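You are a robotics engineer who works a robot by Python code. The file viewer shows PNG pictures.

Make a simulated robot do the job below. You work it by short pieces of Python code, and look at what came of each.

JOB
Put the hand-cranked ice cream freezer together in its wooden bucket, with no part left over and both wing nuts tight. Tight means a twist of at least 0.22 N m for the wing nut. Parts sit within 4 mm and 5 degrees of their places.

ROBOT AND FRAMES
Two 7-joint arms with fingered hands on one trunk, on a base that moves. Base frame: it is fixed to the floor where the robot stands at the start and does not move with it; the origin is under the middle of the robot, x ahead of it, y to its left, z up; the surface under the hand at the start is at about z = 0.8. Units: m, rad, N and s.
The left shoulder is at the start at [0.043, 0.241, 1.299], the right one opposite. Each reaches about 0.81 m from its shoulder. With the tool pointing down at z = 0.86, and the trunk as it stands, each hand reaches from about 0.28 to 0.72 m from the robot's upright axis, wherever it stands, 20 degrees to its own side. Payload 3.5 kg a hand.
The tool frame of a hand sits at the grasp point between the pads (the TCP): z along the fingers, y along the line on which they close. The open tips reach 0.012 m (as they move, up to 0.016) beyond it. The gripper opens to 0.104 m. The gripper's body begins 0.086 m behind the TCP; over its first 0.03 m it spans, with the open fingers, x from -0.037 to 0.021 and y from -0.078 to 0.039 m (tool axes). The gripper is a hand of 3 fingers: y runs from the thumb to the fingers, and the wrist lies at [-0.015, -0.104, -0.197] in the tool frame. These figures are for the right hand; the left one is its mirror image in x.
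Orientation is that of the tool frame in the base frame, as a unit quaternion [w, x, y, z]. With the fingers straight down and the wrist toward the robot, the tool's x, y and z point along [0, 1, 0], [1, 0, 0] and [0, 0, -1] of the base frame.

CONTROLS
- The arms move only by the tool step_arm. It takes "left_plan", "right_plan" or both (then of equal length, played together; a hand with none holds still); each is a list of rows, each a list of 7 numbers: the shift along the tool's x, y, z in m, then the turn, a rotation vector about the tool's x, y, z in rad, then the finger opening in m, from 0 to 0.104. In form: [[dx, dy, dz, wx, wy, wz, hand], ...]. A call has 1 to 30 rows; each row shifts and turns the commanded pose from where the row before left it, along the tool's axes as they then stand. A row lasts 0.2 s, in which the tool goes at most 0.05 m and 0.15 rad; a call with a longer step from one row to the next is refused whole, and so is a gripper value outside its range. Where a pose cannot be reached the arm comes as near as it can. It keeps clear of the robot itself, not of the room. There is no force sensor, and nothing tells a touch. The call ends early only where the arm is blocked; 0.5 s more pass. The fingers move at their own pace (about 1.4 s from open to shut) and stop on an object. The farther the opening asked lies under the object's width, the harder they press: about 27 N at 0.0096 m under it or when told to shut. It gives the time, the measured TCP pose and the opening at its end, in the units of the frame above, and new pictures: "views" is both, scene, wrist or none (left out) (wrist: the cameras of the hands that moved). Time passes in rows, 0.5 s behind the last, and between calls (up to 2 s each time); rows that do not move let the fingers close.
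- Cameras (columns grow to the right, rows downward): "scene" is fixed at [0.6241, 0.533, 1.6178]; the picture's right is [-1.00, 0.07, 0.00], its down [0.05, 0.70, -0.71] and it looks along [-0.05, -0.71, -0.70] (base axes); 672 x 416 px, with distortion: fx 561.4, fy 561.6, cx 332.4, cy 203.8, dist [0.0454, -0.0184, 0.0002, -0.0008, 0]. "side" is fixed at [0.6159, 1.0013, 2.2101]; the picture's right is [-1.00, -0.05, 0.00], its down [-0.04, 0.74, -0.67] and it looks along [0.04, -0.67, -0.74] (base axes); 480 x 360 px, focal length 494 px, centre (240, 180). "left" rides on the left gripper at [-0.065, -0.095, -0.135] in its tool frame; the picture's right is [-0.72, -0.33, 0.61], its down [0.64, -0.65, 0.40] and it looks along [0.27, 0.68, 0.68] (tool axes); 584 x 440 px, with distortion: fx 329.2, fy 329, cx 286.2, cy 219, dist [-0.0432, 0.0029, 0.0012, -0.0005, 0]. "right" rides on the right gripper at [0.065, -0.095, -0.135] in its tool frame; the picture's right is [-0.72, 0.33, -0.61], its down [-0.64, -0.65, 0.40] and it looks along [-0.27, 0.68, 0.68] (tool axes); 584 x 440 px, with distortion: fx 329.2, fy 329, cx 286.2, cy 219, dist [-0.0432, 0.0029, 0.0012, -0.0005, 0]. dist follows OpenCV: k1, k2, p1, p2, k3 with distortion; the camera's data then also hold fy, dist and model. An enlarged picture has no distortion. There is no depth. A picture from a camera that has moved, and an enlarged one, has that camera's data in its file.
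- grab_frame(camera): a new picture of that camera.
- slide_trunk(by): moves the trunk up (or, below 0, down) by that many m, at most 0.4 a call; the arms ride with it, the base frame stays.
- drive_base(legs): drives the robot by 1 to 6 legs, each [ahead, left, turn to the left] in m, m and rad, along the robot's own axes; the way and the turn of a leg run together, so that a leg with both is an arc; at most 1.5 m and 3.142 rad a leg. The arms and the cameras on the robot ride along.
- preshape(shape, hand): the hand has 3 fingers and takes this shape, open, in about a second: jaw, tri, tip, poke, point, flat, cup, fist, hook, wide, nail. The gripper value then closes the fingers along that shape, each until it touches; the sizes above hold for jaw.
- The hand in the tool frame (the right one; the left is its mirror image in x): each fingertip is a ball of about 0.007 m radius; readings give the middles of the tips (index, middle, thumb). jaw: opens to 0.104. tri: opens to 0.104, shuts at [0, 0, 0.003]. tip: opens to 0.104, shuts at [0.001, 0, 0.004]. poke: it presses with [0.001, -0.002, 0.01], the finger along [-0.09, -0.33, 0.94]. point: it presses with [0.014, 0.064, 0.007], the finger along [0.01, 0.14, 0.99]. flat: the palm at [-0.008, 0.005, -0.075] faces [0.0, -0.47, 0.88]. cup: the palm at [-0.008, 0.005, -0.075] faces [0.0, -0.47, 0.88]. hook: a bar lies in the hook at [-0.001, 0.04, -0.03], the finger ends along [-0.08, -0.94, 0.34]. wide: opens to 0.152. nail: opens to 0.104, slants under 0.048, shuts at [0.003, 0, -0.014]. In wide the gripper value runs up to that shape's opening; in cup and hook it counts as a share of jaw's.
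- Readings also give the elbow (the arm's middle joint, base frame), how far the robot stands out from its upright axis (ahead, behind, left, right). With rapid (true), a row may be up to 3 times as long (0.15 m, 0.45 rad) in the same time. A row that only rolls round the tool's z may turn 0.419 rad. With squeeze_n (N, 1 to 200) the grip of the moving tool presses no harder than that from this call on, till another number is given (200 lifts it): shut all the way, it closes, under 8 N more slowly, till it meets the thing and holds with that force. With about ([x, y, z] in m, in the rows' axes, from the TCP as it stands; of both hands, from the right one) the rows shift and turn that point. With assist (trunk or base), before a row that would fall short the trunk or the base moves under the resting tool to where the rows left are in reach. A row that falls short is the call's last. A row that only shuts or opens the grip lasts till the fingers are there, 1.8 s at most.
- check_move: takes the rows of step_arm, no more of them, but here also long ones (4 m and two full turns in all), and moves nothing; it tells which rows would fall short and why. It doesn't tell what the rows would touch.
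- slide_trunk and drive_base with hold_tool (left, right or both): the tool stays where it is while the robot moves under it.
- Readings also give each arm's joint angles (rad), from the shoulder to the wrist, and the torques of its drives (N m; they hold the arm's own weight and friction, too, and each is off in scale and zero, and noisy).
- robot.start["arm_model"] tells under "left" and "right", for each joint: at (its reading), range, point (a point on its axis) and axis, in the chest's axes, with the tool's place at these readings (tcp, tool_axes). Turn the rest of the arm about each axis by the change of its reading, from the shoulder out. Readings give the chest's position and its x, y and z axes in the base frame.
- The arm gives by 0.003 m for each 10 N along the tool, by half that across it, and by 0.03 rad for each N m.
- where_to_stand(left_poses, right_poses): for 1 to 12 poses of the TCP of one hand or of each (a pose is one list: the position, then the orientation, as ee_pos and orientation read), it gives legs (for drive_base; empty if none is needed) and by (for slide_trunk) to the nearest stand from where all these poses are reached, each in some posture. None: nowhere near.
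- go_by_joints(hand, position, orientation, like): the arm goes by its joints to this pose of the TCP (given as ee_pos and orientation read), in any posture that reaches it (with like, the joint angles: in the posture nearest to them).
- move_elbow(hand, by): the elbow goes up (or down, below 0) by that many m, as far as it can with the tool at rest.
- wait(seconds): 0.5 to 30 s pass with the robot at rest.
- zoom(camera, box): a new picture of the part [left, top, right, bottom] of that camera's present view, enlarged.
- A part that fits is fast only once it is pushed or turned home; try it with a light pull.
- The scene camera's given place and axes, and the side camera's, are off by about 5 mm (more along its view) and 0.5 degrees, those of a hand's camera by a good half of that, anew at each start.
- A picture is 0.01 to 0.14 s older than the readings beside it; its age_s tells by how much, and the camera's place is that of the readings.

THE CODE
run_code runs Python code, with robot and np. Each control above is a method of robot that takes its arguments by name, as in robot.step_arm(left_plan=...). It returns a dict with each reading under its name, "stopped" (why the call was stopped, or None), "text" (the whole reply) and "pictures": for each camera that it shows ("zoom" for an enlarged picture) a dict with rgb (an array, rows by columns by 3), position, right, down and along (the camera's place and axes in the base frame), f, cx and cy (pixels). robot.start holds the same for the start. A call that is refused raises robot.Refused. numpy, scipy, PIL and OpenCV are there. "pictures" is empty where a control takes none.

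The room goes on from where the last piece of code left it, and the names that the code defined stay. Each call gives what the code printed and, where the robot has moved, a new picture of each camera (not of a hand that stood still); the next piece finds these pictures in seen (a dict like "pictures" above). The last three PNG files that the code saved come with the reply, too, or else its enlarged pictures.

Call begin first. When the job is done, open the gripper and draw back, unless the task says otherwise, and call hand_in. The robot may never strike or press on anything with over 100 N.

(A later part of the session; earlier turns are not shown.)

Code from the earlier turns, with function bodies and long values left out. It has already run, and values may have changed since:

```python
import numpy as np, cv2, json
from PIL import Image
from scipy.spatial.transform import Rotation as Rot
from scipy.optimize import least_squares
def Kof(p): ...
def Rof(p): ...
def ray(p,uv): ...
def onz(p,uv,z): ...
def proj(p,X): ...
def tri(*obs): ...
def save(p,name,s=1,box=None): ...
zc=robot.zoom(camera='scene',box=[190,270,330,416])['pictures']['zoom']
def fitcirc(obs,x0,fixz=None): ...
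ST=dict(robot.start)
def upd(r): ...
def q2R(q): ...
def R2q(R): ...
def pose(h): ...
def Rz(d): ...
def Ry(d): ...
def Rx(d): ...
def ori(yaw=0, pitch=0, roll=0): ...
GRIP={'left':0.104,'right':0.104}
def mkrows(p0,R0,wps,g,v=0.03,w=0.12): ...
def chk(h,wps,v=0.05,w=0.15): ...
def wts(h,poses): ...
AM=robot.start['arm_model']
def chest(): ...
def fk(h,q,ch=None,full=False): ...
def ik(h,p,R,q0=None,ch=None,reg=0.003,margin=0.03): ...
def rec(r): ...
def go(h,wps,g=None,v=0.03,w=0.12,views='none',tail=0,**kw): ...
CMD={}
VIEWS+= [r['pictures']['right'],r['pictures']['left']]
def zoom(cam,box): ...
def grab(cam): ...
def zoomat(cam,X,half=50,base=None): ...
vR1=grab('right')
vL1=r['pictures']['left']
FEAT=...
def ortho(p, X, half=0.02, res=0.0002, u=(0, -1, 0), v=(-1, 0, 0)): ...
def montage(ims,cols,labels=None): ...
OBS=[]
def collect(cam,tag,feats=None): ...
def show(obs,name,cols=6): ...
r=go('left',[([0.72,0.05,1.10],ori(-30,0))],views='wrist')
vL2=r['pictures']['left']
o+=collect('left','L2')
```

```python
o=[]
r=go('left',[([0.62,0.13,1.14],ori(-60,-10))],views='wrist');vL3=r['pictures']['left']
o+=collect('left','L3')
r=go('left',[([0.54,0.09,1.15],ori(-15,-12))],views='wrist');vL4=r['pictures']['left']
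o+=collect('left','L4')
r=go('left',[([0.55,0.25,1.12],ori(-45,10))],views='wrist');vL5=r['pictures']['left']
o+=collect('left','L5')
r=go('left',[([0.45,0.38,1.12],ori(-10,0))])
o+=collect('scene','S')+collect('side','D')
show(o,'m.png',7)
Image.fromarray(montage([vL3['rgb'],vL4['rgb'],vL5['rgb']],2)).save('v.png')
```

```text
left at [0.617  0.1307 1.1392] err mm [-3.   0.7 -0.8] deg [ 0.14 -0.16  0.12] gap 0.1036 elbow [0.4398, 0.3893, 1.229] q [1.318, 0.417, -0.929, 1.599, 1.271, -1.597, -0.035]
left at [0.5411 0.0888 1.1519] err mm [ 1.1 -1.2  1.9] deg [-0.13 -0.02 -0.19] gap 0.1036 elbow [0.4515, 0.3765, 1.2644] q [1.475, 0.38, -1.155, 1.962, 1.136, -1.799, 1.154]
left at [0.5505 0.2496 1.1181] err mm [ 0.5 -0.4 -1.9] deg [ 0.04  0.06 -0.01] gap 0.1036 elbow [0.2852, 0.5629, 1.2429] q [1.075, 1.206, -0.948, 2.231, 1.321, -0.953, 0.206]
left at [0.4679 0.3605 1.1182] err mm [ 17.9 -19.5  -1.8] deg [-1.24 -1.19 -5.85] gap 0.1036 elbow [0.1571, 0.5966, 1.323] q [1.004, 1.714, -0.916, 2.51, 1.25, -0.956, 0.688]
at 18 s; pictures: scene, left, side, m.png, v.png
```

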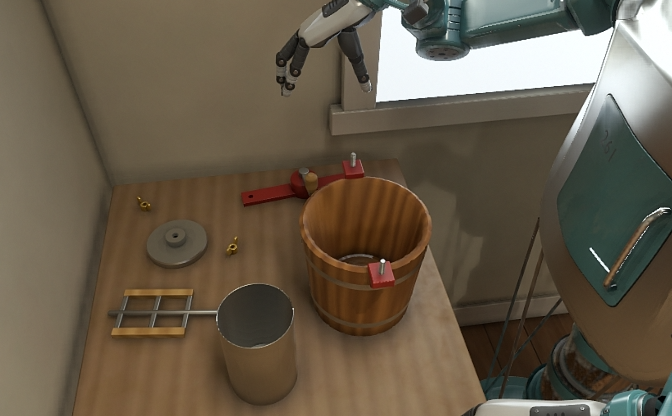

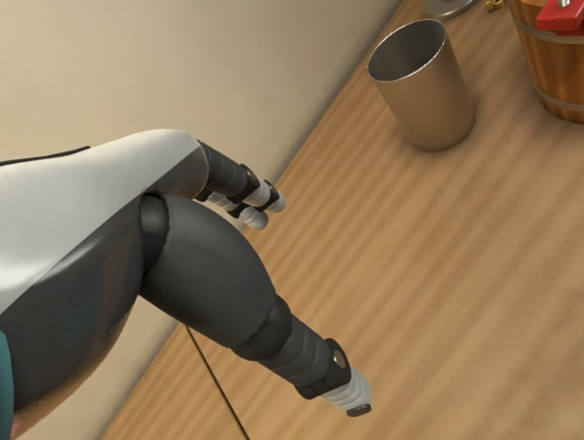

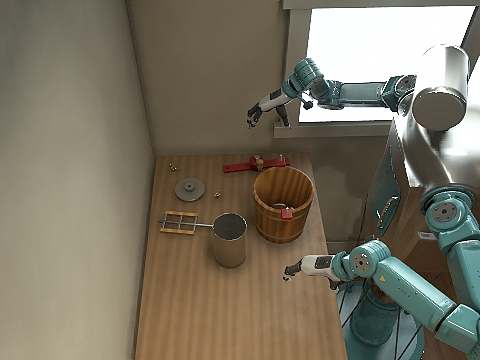

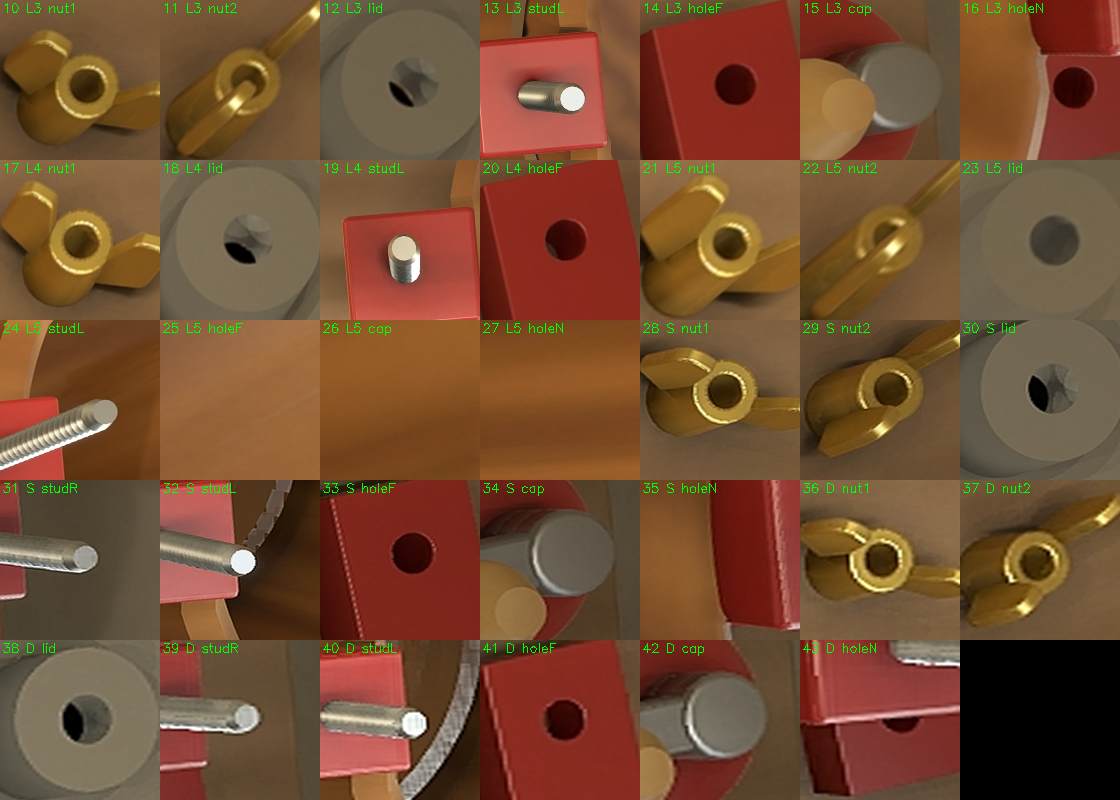

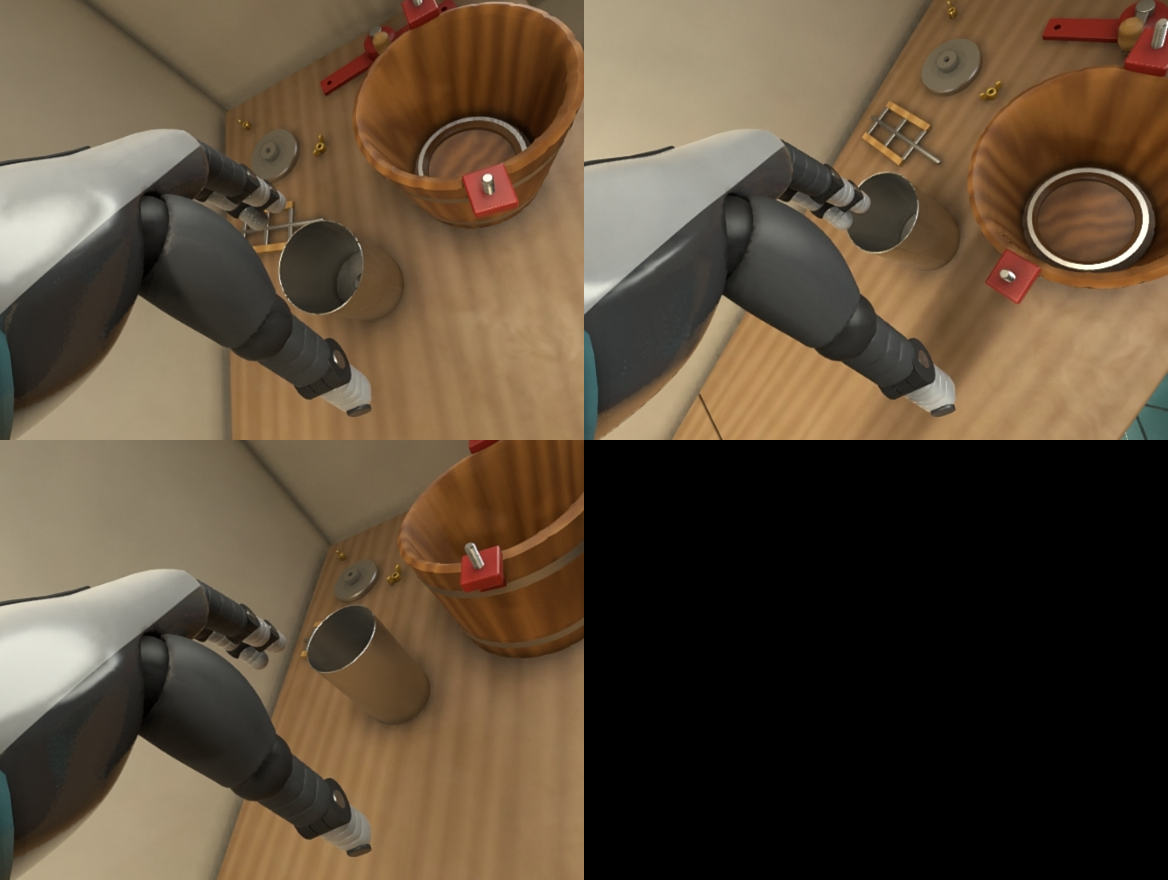

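```python
r=rec(robot.drive_base(legs=[[0.0,0.07,0],[0,0,0.35]]));print(r['text'])
print(chk('right',[([0.78,-0.20,1.05],ori(0,0)),([0.68,-0.25,1.12],ori(45,0)),([0.60,-0.15,1.16],ori(20,-15))]))
```

```text
t: 20.4
left_ee_pos: [0.34, 0.5311, 1.1183]
left_orientation: [0.013, 0.681, 0.732, 0.004]
left_finger_gap: 0.1036
left_shape: jaw
left_fingertips: [[-0.007, 0.0576, 0.0032], [0.0115, 0.0593, 0.004], [0.0005, -0.0585, 0.0018]]
left_joint angles: [1.004, 1.712, -0.915, 2.51, 1.251, -0.958, 0.686]
left_joint torques: [4.17, 3.46, 4.55, 1.23, -0.05, 0.63, 0.08]
left_elbow: [-0.0278, 0.6445, 1.3279]
right_ee_pos: [0.6341, 0.0694, 1.1594]
right_orientation: [0.001, 0.573, 0.82, 0.0]
right_finger_gap: 0.1035
right_shape: jaw
right_fingertips: [[0.0065, 0.0587, 0.003], [-0.0108, 0.0587, 0.0042], [0.0001, -0.0591, 0.002]]
right_joint angles: [0.93, 0.6, -0.436, 2.168, 0.712, -2.009, 0.733]
right_joint torques: [11.19, 2.53, 5.03, 1.18, -0.33, 0.5, 0.09]
right_elbow: [0.4965, -0.1673, 1.1544]
trunk travel left (down, up): [-0.394, 0.36]
robot x, y, heading: [0.1245, 0.1199, 0.35]
stands out: [0.541, 0.24, 0.611, 0.473]
chest position: [0.1417, 0.1286, 1.3007]
chest axes: [[0.9374, 0.3423, -0.0645], [-0.343, 0.9393, -0.0003], [0.0605, 0.0224, 0.9979]]
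every row is in reach
right fingertips at the last pose, as now bent (base frame): [[0.65, -0.126, 1.141], [0.656, -0.141, 1.14], [0.546, -0.17, 1.173]]
at 20 s; pictures: scene, right, left, side
```

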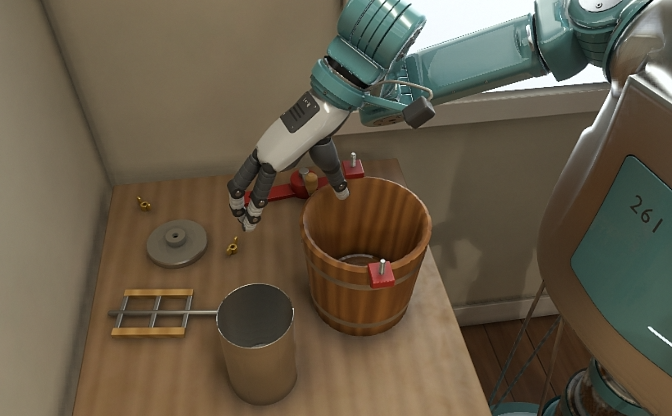

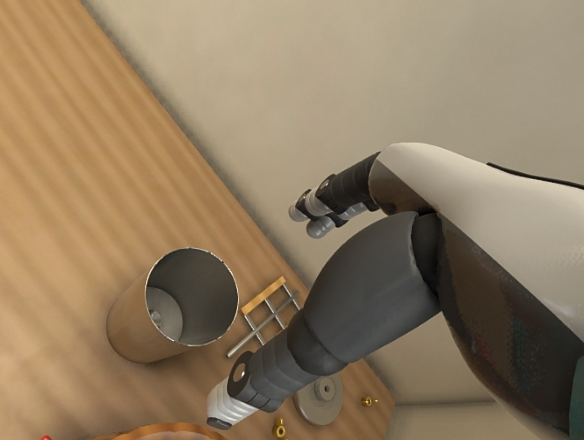

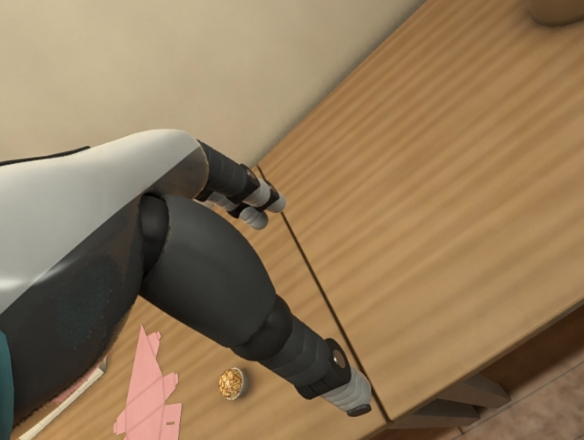

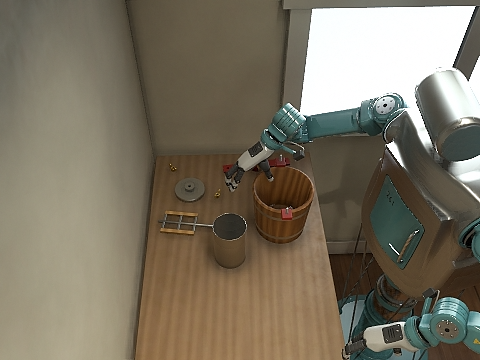

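```python
BK=np.array([0.533,-0.065])
def dcyl(P,c,r,ztop):
    dr=np.hypot(*(P[...,:2]-c).T)-r;dz=P[...,2]-ztop
    return np.where((dr>0)&(dz>0),np.hypot(dr,dz),np.maximum(dr,dz))
def clear(h,q=None,ch=None):
    q=ST[h+'_joint angles'] if q is None else q
    P,R,pts,axs=fk(h,q,ch,True);s=np.linspace(0,1,15)[:,None]
    sg=1 if h=='right' else -1
    cam=P+R@np.array([0.065*sg,-0.095,-0.135]);palm=P+R@np.array([0,-0.02,-0.10])
    segs={'upper':(pts[1],pts[3],0.065),'elbow':(pts[3],pts[3],0.078),'fore':(pts[3],pts[5],0.055),'wrist':(pts[5],pts[5],0.06),'hand':(pts[5],palm,0.045),'cam':(cam,cam,0.025)}
    best={}
    for k,(a,b,rad) in segs.items():
        X=a+(b-a)*s
        d={'bucket':min(dcyl(X,BK,0.106,0.995).min(),dcyl(X,np.array([0.542,-0.179]),0.022,1.03).min(),dcyl(X,np.array([0.524,0.05]),0.022,1.03).min()),
           'wallR':(X[:,1]-(-0.495+0.08*X[:,0])).min(),'wallB':((0.993-0.088*X[:,1])-X[:,0]).min(),'table':np.where(X[:,0]>0.3,X[:,2]-0.8,1).min()}
        for o,v in d.items():
            if o not in best or v-rad<best[o][0]: best[o]=(round(float(v-rad),3),k)
    return best
def collect2(cam,tag,feats=None):
    o=collect(cam,tag,feats)
    for x in o: x['q']=list(ST[cam+'_joint angles']);x['ch']=chest()
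    return o
o=collect2('right','R2');print(clear('right'))
r=go('right',[([0.78,-0.20,1.07],ori(0,0))],views='wrist');vR3=r['pictures']['right'];print(clear('right'))
o+=collect2('right','R3')
r=go('right',[([0.68,-0.25,1.12],ori(40,0))],views='wrist');vR4=r['pictures']['right'];print(clear('right'))
o+=collect2('right','R4')
show(o,'m.png',7)
Image.fromarray(montage([vR3['rgb'],vR4['rgb']],2)).save('v.png')
```

```text
{'bucket': (0.048, 'elbow'), 'wallR': (0.209, 'elbow'), 'wallB': (0.327, 'hand'), 'table': (0.276, 'elbow')}
right at [ 0.7801 -0.2006  1.0693] err mm [ 0.1 -0.6 -0.7] deg [0.41 0.24 0.16] gap 0.1035 elbow [0.4232, -0.3099, 1.1986] q [0.593, 1.131, -0.257, 1.562, 0.904, -1.279, 0.454]
{'bucket': (0.151, 'elbow'), 'wallR': (0.07, 'elbow'), 'wallB': (0.206, 'hand'), 'table': (0.319, 'elbow')}
right at [ 0.6776 -0.2475  1.1187] err mm [-2.4  2.5 -1.3] deg [-0.09 -0.46 -0.05] gap 0.1036 elbow [0.351, -0.3611, 1.2129] q [-0.127, 1.236, 0.613, 1.662, 1.525, -1.393, -0.429]
{'bucket': (0.182, 'hand'), 'wallR': (0.029, 'elbow'), 'wallB': (0.308, 'hand'), 'table': (0.335, 'elbow')}
at 25 s; pictures: scene, right, side, m.png, v.png
```

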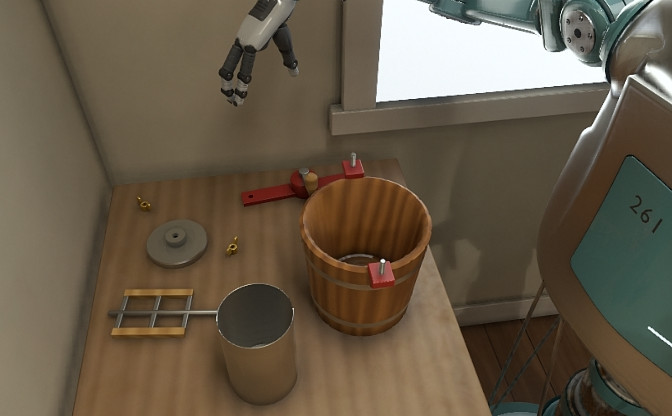

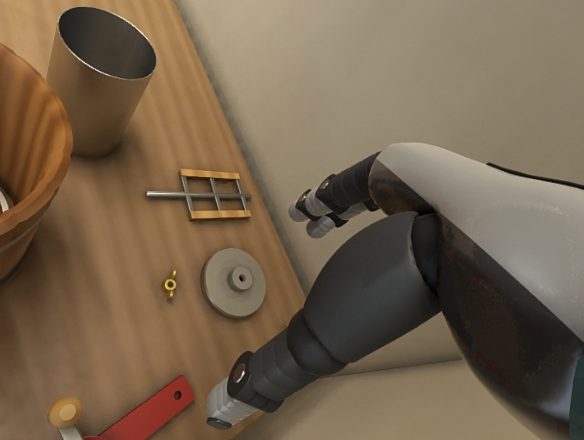

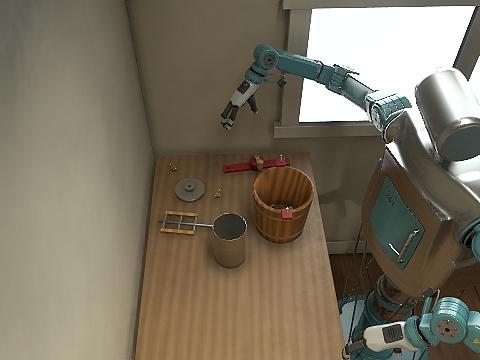

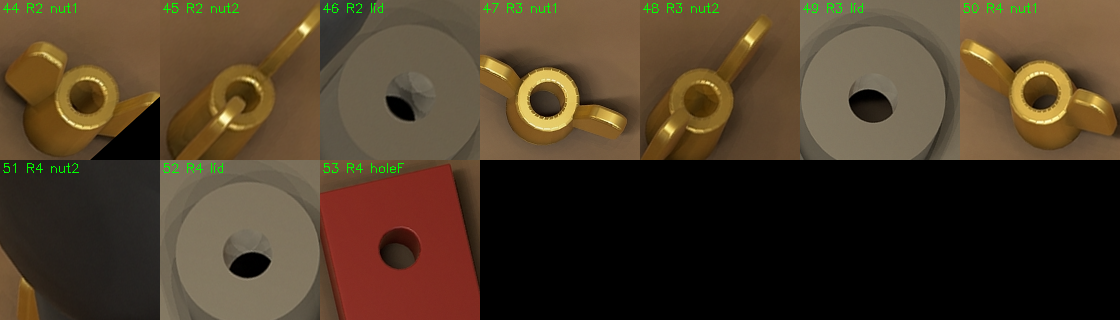

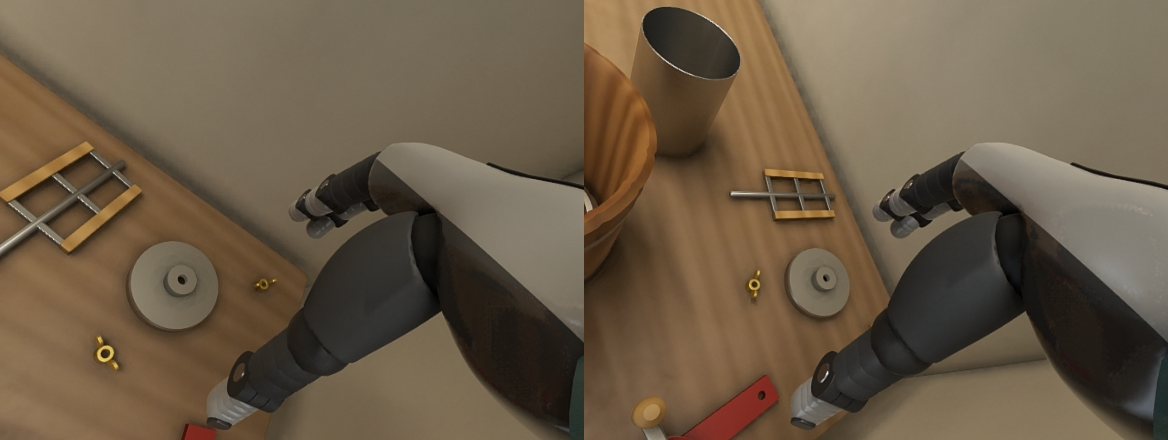

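```python
zt=zoomat('right',[0.78,-0.036,0.806],38)
r=go('right',[([0.70,-0.17,1.16],ori(30,-10))],views='wrist');vR5=r['pictures']['right'];print(clear('right'))
o=collect2('right','R5')
r=go('right',[([0.64,-0.16,1.16],ori(0,-20))],views='wrist');vR6=r['pictures']['right'];print(clear('right'))
o+=collect2('right','R6')
show(o,'m.png',7)
Image.fromarray(montage([vR5['rgb'],vR6['rgb'],zt['rgb']],2)).save('v.png')
```

```text
right at [ 0.7026 -0.1701  1.1603] err mm [ 2.6 -0.1  0.3] deg [-0.18  0.28 -0.13] gap 0.1036 elbow [0.3978, -0.3332, 1.3923] q [-0.271, 1.915, 0.281, 1.667, 1.878, -1.005, 0.016]
{'bucket': (0.226, 'hand'), 'wallR': (0.052, 'elbow'), 'wallB': (0.262, 'hand'), 'table': (0.418, 'hand')}
right at [ 0.6386 -0.1606  1.1599] err mm [-1.4 -0.6 -0.1] deg [-0.25 -0.05 -0.04] gap 0.1036 elbow [0.381, -0.3326, 1.4192] q [-0.066, 1.988, 0.101, 1.904, 1.745, -1.182, 0.757]
{'bucket': (0.203, 'hand'), 'wallR': (0.054, 'elbow'), 'wallB': (0.308, 'hand'), 'table': (0.416, 'hand')}
at 27 s; pictures: scene, right, side, m.png, v.png
```

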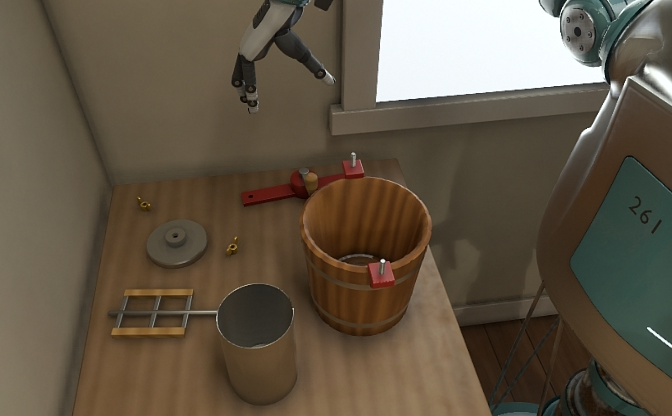

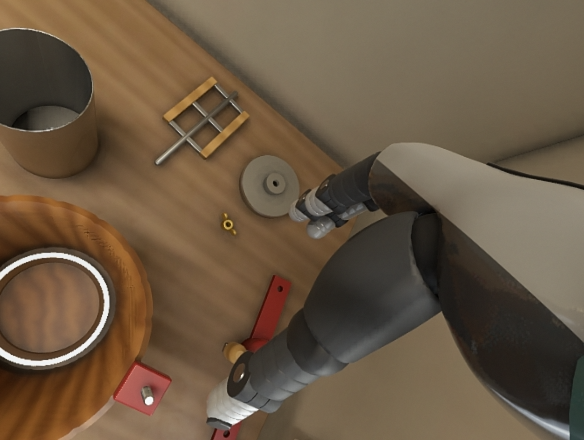

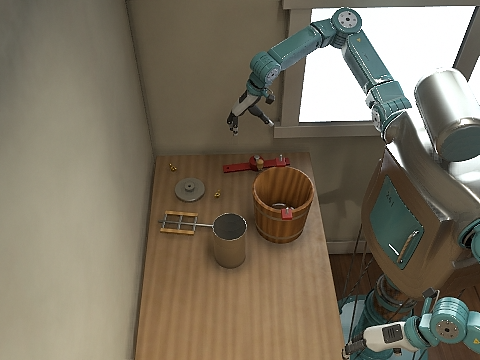

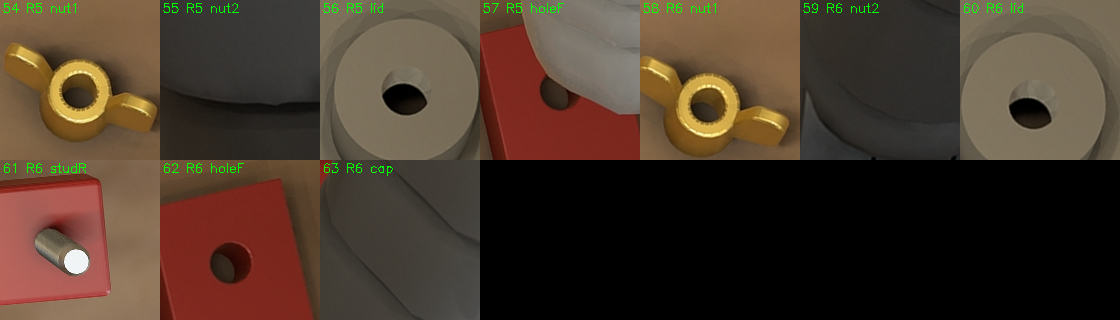

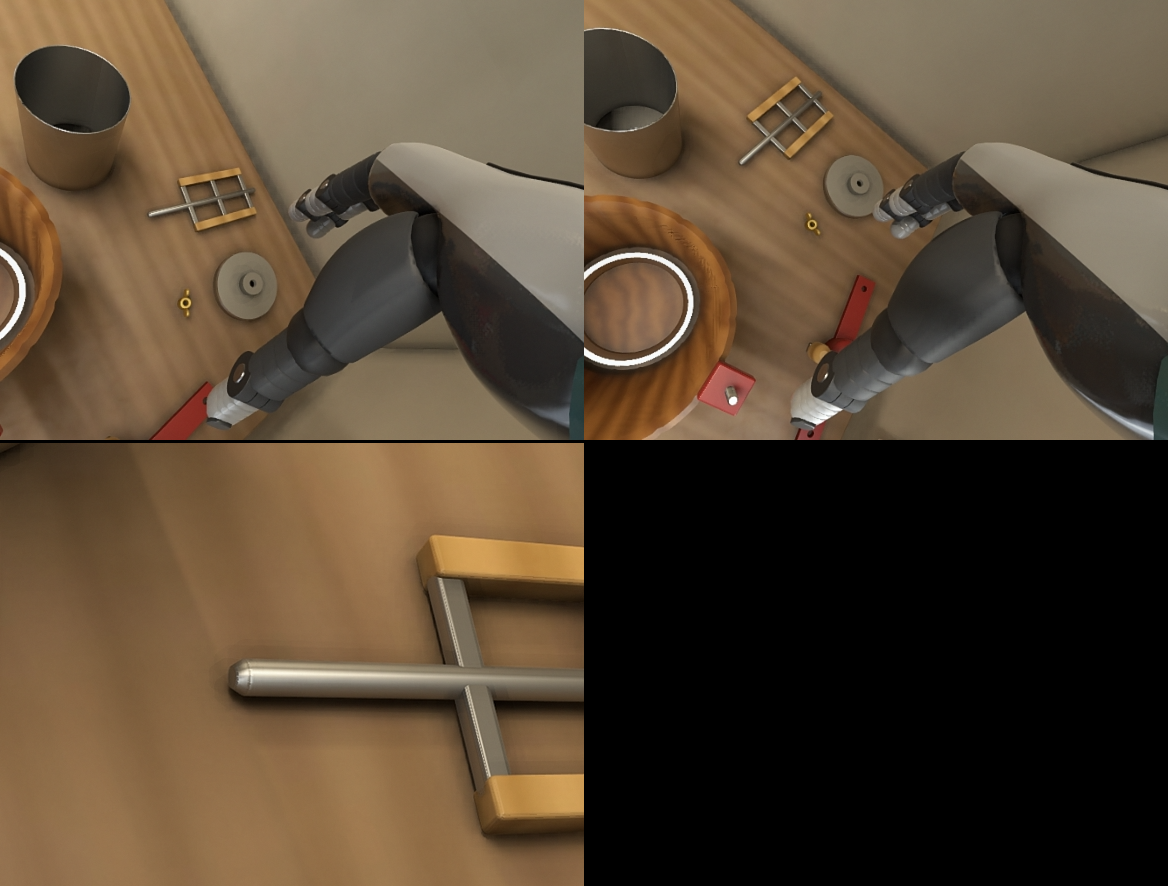

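```python
PK={0:(66,100),1:(60,103),2:(72,102),3:(72,93),4:(67,97),6:(89,80),7:(92,73),8:(97,76),9:(97,82),10:(87,85),11:(87,80),12:(94,81),13:(92,98),14:(95,85),16:(114,88),17:(80,82),18:(88,79),19:(83,88),20:(85,80),21:(89,85),22:(89,77),23:(94,80),24:(104,92),28:(84,71),29:(90,69),30:(93,68),31:(85,78),32:(82,81),33:(92,73),34:(92,72),36:(81,80),37:(77,83),38:(87,79),39:(87,77),40:(94,84),41:(85,80),42:(85,75),44:(86,97),45:(82,95),46:(90,97),47:(67,99),48:(61,99),49:(73,98),50:(83,92),52:(87,94),53:(79,88),54:(79,91),56:(86,91),58:(68,104),60:(74,104),61:(76,101),62:(70,102)}
def addpicks(PK):
    for i,(a,b) in PK.items():
        o=OBS[i];X=np.array(FEAT[o['feat']])+np.array([-(b-79.5),-(a-79.5),0])*0.00025
        o['uv']=proj(o['p'],X)
addpicks(PK)
def adj(p,d):
    R=Rof(p);q=dict(p);q['position']=np.array(p['position'])+R@d[:3];R2=R@Rot.from_rotvec(d[3:]).as_matrix()
    q['right'],q['down'],q['along']=R2.T;return q
CAMS=['left','right','scene','side']
def bundle(sp=0.0009,sr=0.002,verbose=True):
    ob=[o for o in OBS if 'uv' in o];fs=sorted({o['feat'] for o in ob});tags=sorted({o['tag'] for o in ob if o['cam'] in('left','right')})
    nf=len(fs);x0=np.r_[np.ravel([FEAT[f] for f in fs]),np.zeros(24+6*len(tags))]
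    pre=[(fs.index(o['feat']),CAMS.index(o['cam']),tags.index(o['tag']) if o['tag'] in tags else -1,Rof(o['p']),np.array(o['p']['position']),np.array([(o['uv'][0]-o['p']['cx'])/o['p']['f'],(o['uv'][1]-o['p']['cy'])/o['p']['f']])) for o in ob]
    def res(x):
        F=x[:3*nf].reshape(-1,3);D=x[3*nf:3*nf+24].reshape(4,6);T=x[3*nf+24:].reshape(-1,6);r=[]
        for fi,ci,ti,R,pos,n in pre:
            d=D[ci]+(T[ti] if ti>=0 else 0)
            c=R.T@(F[fi]-pos)-d[:3];c=c-np.cross(d[3:],c)+0.5*np.cross(d[3:],np.cross(d[3:],c))
            r.extend((c[:2]-n*c[2])/0.0003)
        pr=np.array([[.003]*3+[.005]*3]*2+[[.005,.005,.008]+[.009]*3]*2)
        return np.r_[r,(D/pr).ravel(),(T/np.array([sp]*3+[sr]*3)).ravel()]
    s=least_squares(res,x0,x_scale=0.001);x=s.x
    cov=np.linalg.inv(s.jac.T@s.jac);sd=np.sqrt(np.diag(cov))
    F={f:x[3*i:3*i+3] for i,f in enumerate(fs)};D={c:x[3*nf+6*i:3*nf+6*i+6] for i,c in enumerate(CAMS)};T={t:x[3*nf+24+6*i:3*nf+30+6*i] for i,t in enumerate(tags)}
    if verbose:
        print('rms',np.sqrt(np.mean(s.fun[:2*len(ob)]**2))*0.3,'mm; max',np.abs(s.fun[:2*len(ob)]).max()*0.3)
        for i,f in enumerate(fs): print(f,F[f],sd[3*i:3*i+3]*1000)
        for i,c in enumerate(CAMS): print(c,D[c]*1000,sd[3*nf+6*i:3*nf+6*i+6]*1000)
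        for t in tags: print(t,(T[t]*1000).round(1))
    return F,D,T
F,DC,TV=bundle()
```

```text
rms 0.08366235834733317 mm; max 0.25651895061554186
cap [ 0.6242 -0.3362  0.8571] [1.4363 6.4519 6.3921]
holeF [ 0.7352 -0.3143  0.8108] [1.4324 1.5743 2.5326]
holeN [ -0.0825 -19.7056 -16.7955] [ 1099207.6422 35696323.7099 32494350.3536]
lid [ 0.8689 -0.1957  0.8313] [1.4422 1.4616 2.4032]
nut1 [ 0.7638 -0.1771  0.8128] [1.3305 1.3972 2.3271]
nut2 [ 0.9479 -0.301   0.8135] [1.6865 1.7425 2.689 ]
studL [0.5217 0.0511 1.0303] [1.1907 1.2582 1.7651]
studR [ 0.5416 -0.1764  1.03  ] [1.2488 1.4415 1.9385]
left [-0.8526  2.542   2.1009 -0.6938 -0.361  -1.6832] [1.4536 1.2961 1.5982 2.2667 2.1569 2.3757]
right [ 0.9714 -1.9261  0.6715  4.5913  1.9315  2.8258] [1.6502 1.5124 1.5622 2.4489 2.484  2.3908]
scene [ 1.4666 -2.5509  1.2748 -2.982   0.4853 -6.454 ] [2.0414 2.0854 2.8515 2.3361 2.2581 2.5657]
side [ 1.6955  1.4614 -4.3118  0.0217 -0.48   -0.6443] [3.2704 3.2043 4.7758 2.0875 2.0306 2.5533]
L2 [ 0.1  0.6 -0.2 -1.7  0.4  0.1]
L3 [ 0.3  0.3 -0.1 -0.  -0.1  0.1]
L4 [-0.  -0.6 -0.1  0.8 -0.2 -1.2]
L5 [-0.5 -0.1  0.5  0.8 -0.1  0.8]
R1 [ 0.2  0.5  0.3 -0.2  0.3 -0.9]
R2 [-0.2 -0.4  0.2  1.1 -0.4  0.8]
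R3 [ 0.2  0.3  0.2 -0.5  0.3 -0.3]
R4 [-0.  -0.5 -0.5  0.3  0.2  1.3]
R5 [-0.4  0.1 -0.3 -0.1 -1.1 -0.5]
R6 [ 0.2 -0.2  0.2  0.1  1.   0.1]
at 27 s; pictures: none, as the robot has not moved
```

```python
OBS[16].pop('uv');F,DC,TV=bundle(verbose=False)
FEAT.update({k:list(v) for k,v in F.items()})
def cal(p,cam=None,tag=None):
    cam=cam or p.get('cam') or p.get('hand')
    return adj(p,DC[cam]+(TV[tag] if tag in TV else 0))
def ringfit(views,x0,sign=+1,span=0.004,it=3):
    # bright thin ring: fit centre, z, radius
    x=np.array(x0,float)
    for k in range(it):
        obs=[]
        for p in views:
            g=cv2.cvtColor(np.asarray(p['rgb'],np.uint8),cv2.COLOR_RGB2GRAY).astype(np.float32);H,W=g.shape;pts=[]
            for a in np.linspace(0,2*np.pi,72,endpoint=False):
                rr=x[3]+np.linspace(-span,span,41);P=np.c_[x[0]+rr*np.cos(a),x[1]+rr*np.sin(a),np.full(41,x[2])]
                uv=proj(p,P).astype(np.float32)
                if uv.min()<2 or uv[:,0].max()>W-3 or uv[:,1].max()>H-3: continue
                v=cv2.remap(g,uv[None,:,0],uv[None,:,1],cv2.INTER_LINEAR)[0]
                i=v.argmax()
                if 2<i<38 and v[i]-max(v[0],v[-1])>25:
                    w=np.clip(v-(v[i]+max(v[0],v[-1]))/2,0,None);pts.append((uv*w[:,None]).sum(0)/w.sum())
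            obs.append((p,pts))
        rays=[ray(p,uv) for p,pts in obs for uv in pts];O=np.array([a for a,b in rays]);V=np.array([b for a,b in rays])
        def res(x):
            P=O+V*((x[2]-O[:,2])/V[:,2])[:,None];return np.hypot(P[:,0]-x[0],P[:,1]-x[1])-x[3]
        s=least_squares(res,x,loss='soft_l1',f_scale=0.0004);x=s.x
    return x,[len(p) for _,p in obs],np.median(np.abs(s.fun))
cv=[cal(vL1,'left'),cal(vL2,'left','L2'),cal(vL3,'left','L3'),cal(vL4,'left','L4'),cal(vR4,'right','R4'),cal(vR5,'right','R5'),cal(vR6,'right','R6'),cal(zc,'scene')]
print(ringfit(cv,[0.70,0.082,0.966,0.052],span=0.006))
sv=[cal(vL3,'left','L3'),cal(vL4,'left','L4'),cal(vR1,'right','R1'),cal(vR6,'right','R6')]
print(ringfit(sv,[0.532,-0.063,0.83,0.064],span=0.012))
ims=[ortho(p,[0.5317,-0.0627,0.83],0.1,0.0005) for p in sv]+[ortho(p,[0.5317,-0.0627,0.99],0.14,0.0007) for p in (sv[1],sv[3])]
Image.fromarray(montage(ims,3)).save('m.png')
print(FEAT)
```

```text
(array([0.698 , 0.0824, 0.9669, 0.0524]), [21, 25, 39, 23, 25, 27, 28, 72], np.float64(0.0004198317727142388))
(array([ 0.5322, -0.0621,  0.8351,  0.0629]), [41, 72, 32, 51], np.float64(0.0001641824617228116))
{'nut1': [np.float64(0.7638346861960221), np.float64(-0.17713219443154996), np.float64(0.8127714692237326)], 'nut2': [np.float64(0.9479345764397278), np.float64(-0.30104744898602975), np.float64(0.8135330856339399)], 'lid': [np.float64(0.8689148088831194), np.float64(-0.195682093655938), np.float64(0.8313471361729111)], 'studR': [np.float64(0.5415522003005331), np.float64(-0.1764257602963909), np.float64(1.0300256758189854)], 'studL': [np.float64(0.5217434123021515), np.float64(0.05105075243167465), np.float64(1.030258857294781)], 'holeF': [np.float64(0.7351638608229216), np.float64(-0.3143331246184248), np.float64(0.8108352542467827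)], 'cap': [np.float64(0.6242001050997292), np.float64(-0.33621581450615606), np.float64(0.8571352989601575)], 'holeN': [0.512, -0.365, 0.806]}
at 27 s; pictures: m.png
```

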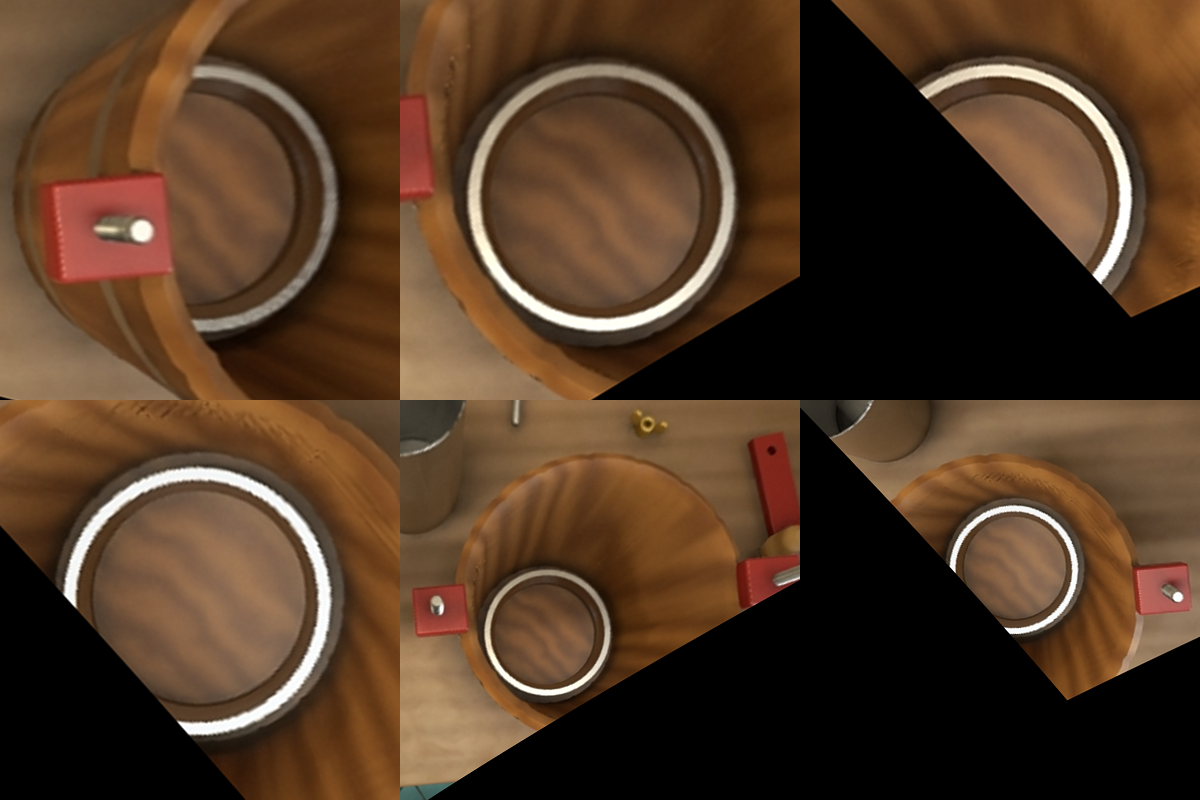

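```python
def drive(dx,dy,dth=0,**kw):
    x,y,th=ST['robot x, y, heading'];c,s=np.cos(th),np.sin(th);legs=[]
    if dx or dy: legs.append([float(c*dx+s*dy),float(-s*dx+c*dy),0.0])
    if dth: legs.append([0.,0.,float(np.radians(dth))])
    r=rec(robot.drive_base(legs=legs,**kw));CMD.clear()
    print('base',ST['robot x, y, heading'],'R',ST['right_ee_pos'],'L',ST['left_ee_pos'],clear('right'));return r
def trunk(by,**kw):
    r=rec(robot.slide_trunk(by=by,**kw));CMD.clear();print('chest',ST['chest position'],ST['chest axes'][0],ST['trunk travel left (down, up)'],'R',ST['right_ee_pos'],'L',ST['left_ee_pos'],ST['stands out']);return r
CAN=np.array([0.698,0.0824]);BK=np.array([0.532,-0.0624])
r=go('right',[([0.68,0.02,1.12],ori(10,0))]);print(clear('right'))
drive(-0.07,0.0)
trunk(0.08)
r=rec(robot.preshape(shape='wide',hand='right'));GRIP['right']=0.152
print(ST['right_fingertips'],ST['right_finger_gap'])
print(chk('right',[([*CAN,1.05],ori(10)),([*CAN,0.945],ori(10)),([*CAN,1.18],ori(10)),([*BK,1.18],ori(10)),([*BK,0.955],ori(10))]))
```

```text
right at [0.6809 0.0203 1.1212] err mm [0.9 0.3 1.2] deg [ 0.24  0.1  -0.18] gap 0.1036 elbow [0.4643, -0.2305, 1.4507] q [-0.639, 2.334, 0.513, 2.063, 1.19, -0.822, 1.494]
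{'bucket': (0.182, 'hand'), 'wallR': (0.148, 'elbow'), 'wallB': (0.285, 'hand'), 'table': (0.378, 'hand')}
base [0.0521, 0.1195, 0.353] R [0.6102, 0.0215, 1.1234] L [0.27, 0.5326, 1.1193] {'bucket': (0.154, 'hand'), 'wallR': (0.156, 'elbow'), 'wallB': (0.355, 'hand'), 'table': (0.377, 'hand')}
chest [0.0613, 0.1245, 1.3809] [0.9387, 0.3433, -0.0302] [-0.476, 0.278] R [0.6112, 0.0205, 1.2018] L [0.2725, 0.5326, 1.1968] [0.567, 0.24, 0.611, 0.517]
[[0.0067, 0.0817, -0.0131], [-0.0113, 0.0802, -0.0123], [0.0005, -0.0838, -0.0142]] 0.1499
right hand would fall short: row 1, 2, 3, 5 (row 1: joint 1, 2 at its end (1 is at the shoulder); short by 0.046 m and 0.0 rad; another posture of the arm reaches the last pose; with assist the robot looks for a place from which the rows are in reach)
right fingertips at the last pose, as now bent (base frame): [[0.611, -0.043, 0.97], [0.613, -0.06, 0.969], [0.45, -0.078, 0.971]]
at 33 s; pictures: scene, right, left, side
```

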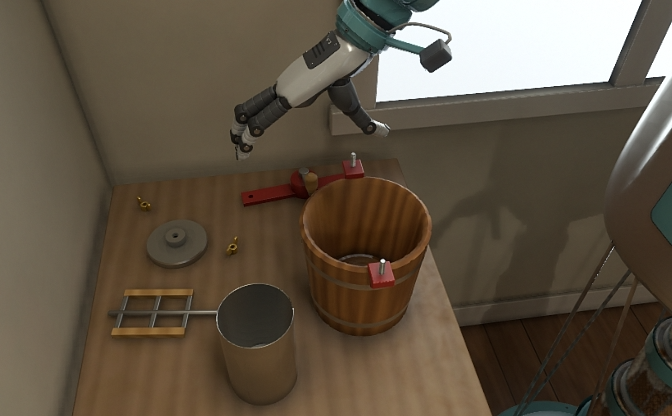

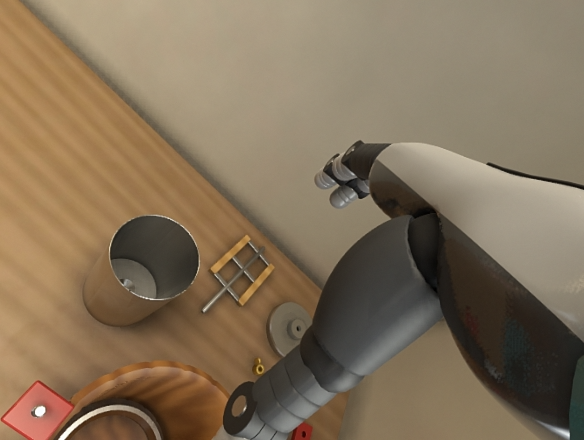

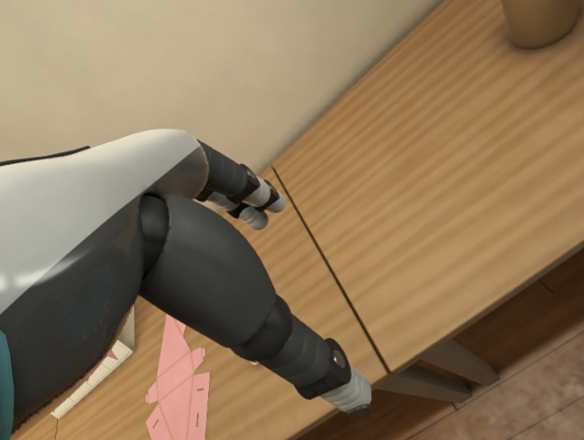

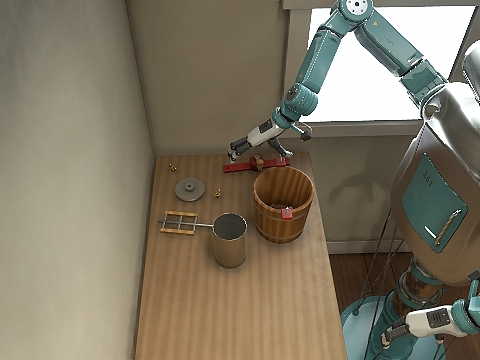

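```python
def lims(h): 
    r=np.array(AM[h]['range']);return r[:,0],r[:,1]
def jac(h,q,ch=None):
    P,R,pts,axs=fk(h,q,ch,True);return np.vstack([np.cross(axs,P-pts).T,axs.T]),P,R,pts
def newton(h,p,R,q,ch=None,n=30,lam=1e-4):
    q=np.array(q,float)
    for i in range(n):
        J,P,RR,pts=jac(h,q,ch);e=np.r_[p-P,Rot.from_matrix(R@RR.T).as_rotvec()]
        if np.linalg.norm(e)<1e-5: break
        dq=J.T@np.linalg.solve(J@J.T+lam*np.eye(6),e);m=np.abs(dq).max()
        q+=dq*min(1,0.3/m)
    return q,np.linalg.norm(e)
def marg(h,q):
    lo,hi=lims(h);m=np.minimum(q-lo,hi-q);return round(float(m.min()),2),int(m.argmin())+1
def manifold(h,p,R,q0,ch=None,step=0.25,n=14):
    p=np.array(p,float);q0,e=newton(h,p,R,q0,ch);out=[q0]
    if e>1e-3: return []
    for sg in(1,-1):
        q=q0.copy();prev=None;L=[]
        for i in range(n):
            nv=np.linalg.svd(jac(h,q,ch)[0])[2][-1]
            if prev is None: nv=nv*np.sign(nv[0])*sg
            elif nv@prev<0: nv=-nv
            prev=nv;q,e=newton(h,p,R,q+step*nv,ch)
            if marg(h,q)[0]<-0.25: break
            L.append(q)
        out=out+L if sg==1 else L[::-1]+out
    return out
def showman(h,p,R,q0,ch=None,**k):
    for q in manifold(h,p,R,q0,ch,**k):
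        c=clear(h,q,ch);print(q.round(2),marg(h,q),'elb',fk(h,q,ch,True)[2][3].round(2),'wall',c['wallR'][0],'bucket',c['bucket'])
print(ST['right_joint angles'])
showman('right',*pose('right'),ST['right_joint angles'],step=0.35,n=20)
print()
showman('right',[*CAN,0.945],ori(10),[1.2,0.7,-0.9,1.2,0.8,-1.2,0.8],step=0.35)
```

```text
[-0.682, 2.377, 0.494, 2.012, 1.218, -0.777, 1.482]
[-1.4   2.07  1.45  2.01  1.04 -1.28  1.22] (-0.25, 1) elb [ 0.41 -0.27  1.4 ] wall 0.113 bucket (0.231, 'hand')
[-1.19  2.1   1.2   2.01  1.08 -1.18  1.27] (-0.04, 1) elb [ 0.41 -0.27  1.43] wall 0.116 bucket (0.231, 'hand')
[-1.    2.16  0.95  2.01  1.13 -1.07  1.34] (0.15, 1) elb [ 0.4  -0.26  1.46] wall 0.124 bucket (0.231, 'hand')
[-0.83  2.25  0.71  2.01  1.17 -0.94  1.41] (0.32, 2) elb [ 0.4  -0.25  1.5 ] wall 0.139 bucket (0.231, 'hand')
[-0.69  2.38  0.5   2.01  1.21 -0.78  1.49] (0.18, 2) elb [ 0.39 -0.22  1.54] wall 0.164 bucket (0.231, 'hand')
[-0.6   2.55  0.31  2.01  1.24 -0.59  1.6 ] (0.02, 2) elb [ 0.38 -0.19  1.57] wall 0.2 bucket (0.231, 'hand')
[-0.55  2.73  0.15  2.01  1.23 -0.4   1.73] (-0.17, 2) elb [ 0.37 -0.14  1.6 ] wall 0.245 bucket (0.231, 'hand')

[ 1.5  -0.39  2.34  1.16 -0.89 -0.37 -1.36] (0.01, 2) elb [0.4  0.09 1.33] wall 0.322 bucket (0.062, 'hand')
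[ 1.39 -0.46  2.1   1.16 -0.88 -0.47 -1.16] (-0.06, 2) elb [0.38 0.1  1.31] wall 0.322 bucket (0.062, 'hand')
[ 1.27 -0.51  1.85  1.16 -0.84 -0.57 -0.99] (-0.11, 2) elb [0.36 0.11 1.28] wall 0.322 bucket (0.062, 'hand')
[ 1.13 -0.53  1.59  1.16 -0.78 -0.66 -0.84] (-0.13, 2) elb [0.35 0.11 1.26] wall 0.322 bucket (0.062, 'hand')
[ 1.   -0.51  1.33  1.16 -0.71 -0.75 -0.69] (-0.11, 2) elb [0.34 0.1  1.23] wall 0.322 bucket (0.062, 'hand')
[ 0.87 -0.47  1.07  1.16 -0.62 -0.83 -0.55] (-0.07, 2) elb [0.33 0.09 1.2 ] wall 0.322 bucket (0.062, 'hand')
[ 0.75 -0.4   0.82  1.16 -0.52 -0.91 -0.39] (0.01, 2) elb [0.32 0.07 1.18] wall 0.322 bucket (0.062, 'hand')
[ 0.66 -0.29  0.57  1.16 -0.4  -0.97 -0.23] (0.11, 2) elb [0.32 0.04 1.16] wall 0.322 bucket (0.06, 'fore')
[ 0.6  -0.17  0.34  1.16 -0.28 -1.02 -0.07] (0.23, 2) elb [0.32 0.01 1.14] wall 0.322 bucket (0.057, 'fore')
[ 0.57 -0.03  0.11  1.16 -0.15 -1.05  0.1 ] (0.37, 2) elb [ 0.33 -0.03  1.14] wall 0.322 bucket (0.056, 'fore')
[ 0.57  0.11 -0.12  1.16 -0.01 -1.06  0.28] (0.51, 2) elb [ 0.34 -0.06  1.14] wall 0.322 bucket (0.056, 'fore')
[ 0.6   0.24 -0.35  1.16  0.12 -1.05  0.45] (0.65, 2) elb [ 0.36 -0.09  1.15] wall 0.297 bucket (0.059, 'fore')
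[ 0.67  0.37 -0.59  1.16  0.25 -1.03  0.62] (0.77, 2) elb [ 0.37 -0.12  1.16] wall 0.271 bucket (0.062, 'hand')
[ 0.76  0.46 -0.84  1.16  0.37 -0.98  0.78] (0.86, 2) elb [ 0.39 -0.13  1.19] wall 0.252 bucket (0.062, 'hand')
[ 0.88  0.53 -1.1   1.16  0.48 -0.93  0.93] (0.94, 2) elb [ 0.41 -0.14  1.21] wall 0.24 bucket (0.062, 'hand')
[ 1.01  0.57 -1.36  1.16  0.58 -0.86  1.07] (0.98, 2) elb [ 0.42 -0.15  1.24] wall 0.235 bucket (0.062, 'hand')
[ 1.15  0.58 -1.63  1.16  0.66 -0.79  1.21] (0.94, 3) elb [ 0.44 -0.15  1.26] wall 0.237 bucket (0.062, 'hand')
[ 1.29  0.56 -1.89  1.16  0.74 -0.71  1.35] (0.68, 3) elb [ 0.45 -0.14  1.29] wall 0.245 bucket (0.062, 'hand')
[ 1.41  0.51 -2.15  1.16  0.81 -0.62  1.5 ] (0.42, 3) elb [ 0.46 -0.12  1.31] wall 0.259 bucket (0.062, 'hand')
[ 1.52  0.43 -2.4   1.16  0.87 -0.52  1.66] (0.17, 3) elb [ 0.46 -0.1   1.34] wall 0.281 bucket (0.062, 'hand')
[ 1.6   0.33 -2.63  1.16  0.89 -0.41  1.86] (-0.06, 3) elb [ 0.46 -0.07  1.36] wall 0.307 bucket (0.062, 'hand')
at 33 s; pictures: none, as the robot has not moved
```

```python
drive(0.0,0.10)
def gj(h,p,R,like,check=True):
    q1,e=newton(h,np.array(p,float),R,like);q0=np.array(ST[h+'_joint angles'])
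    worst={}
    for s in np.linspace(0,1,15):
        q=q0+(q1-q0)*s
        for k,v in clear(h,q).items():
            if k not in worst or v[0]<worst[k][0]: worst[k]=v
    zs=[fk(h,q0+(q1-q0)*s)[0] for s in np.linspace(0,1,7)]
    print('target q',q1.round(2),e,marg(h,q1),worst);print(np.array(zs).round(3))
    if check: return
    r=rec(robot.go_by_joints(hand=h,position=[float(a) for a in p],orientation=R2q(R),like=[float(a) for a in q1]));CMD.clear()
    print(h,ST[h+'_ee_pos'],ST[h+'_joint angles'],ST[h+'_elbow']);return r
gj('right',[0.67,0.08,1.17],ori(10),[1.3,0.7,-1.1,1.5,0.8,-1.4,0.9])
```

```text
base [0.0493, 0.2194, 0.349] R [0.6117, 0.1198, 1.2008] L [0.2707, 0.6311, 1.1989] {'bucket': (0.236, 'hand'), 'wallR': (0.262, 'elbow'), 'wallB': (0.344, 'hand'), 'table': (0.456, 'hand')}
target q [ 1.17  1.04 -1.04  1.78  0.91 -1.32  0.86] 6.107585270403302e-06 (0.68, 6) {'bucket': (0.202, 'hand'), 'wallR': (0.124, 'elbow'), 'wallB': (0.291, 'hand'), 'table': (0.405, 'hand')}
[[ 0.613  0.12   1.201]
 [ 0.655 -0.014  1.248]
 [ 0.653 -0.108  1.246]
 [ 0.645 -0.136  1.207]
 [ 0.647 -0.099  1.165]
 [ 0.659 -0.017  1.149]
 [ 0.67   0.08   1.17 ]]
at 35 s; pictures: scene, right, left, side
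```

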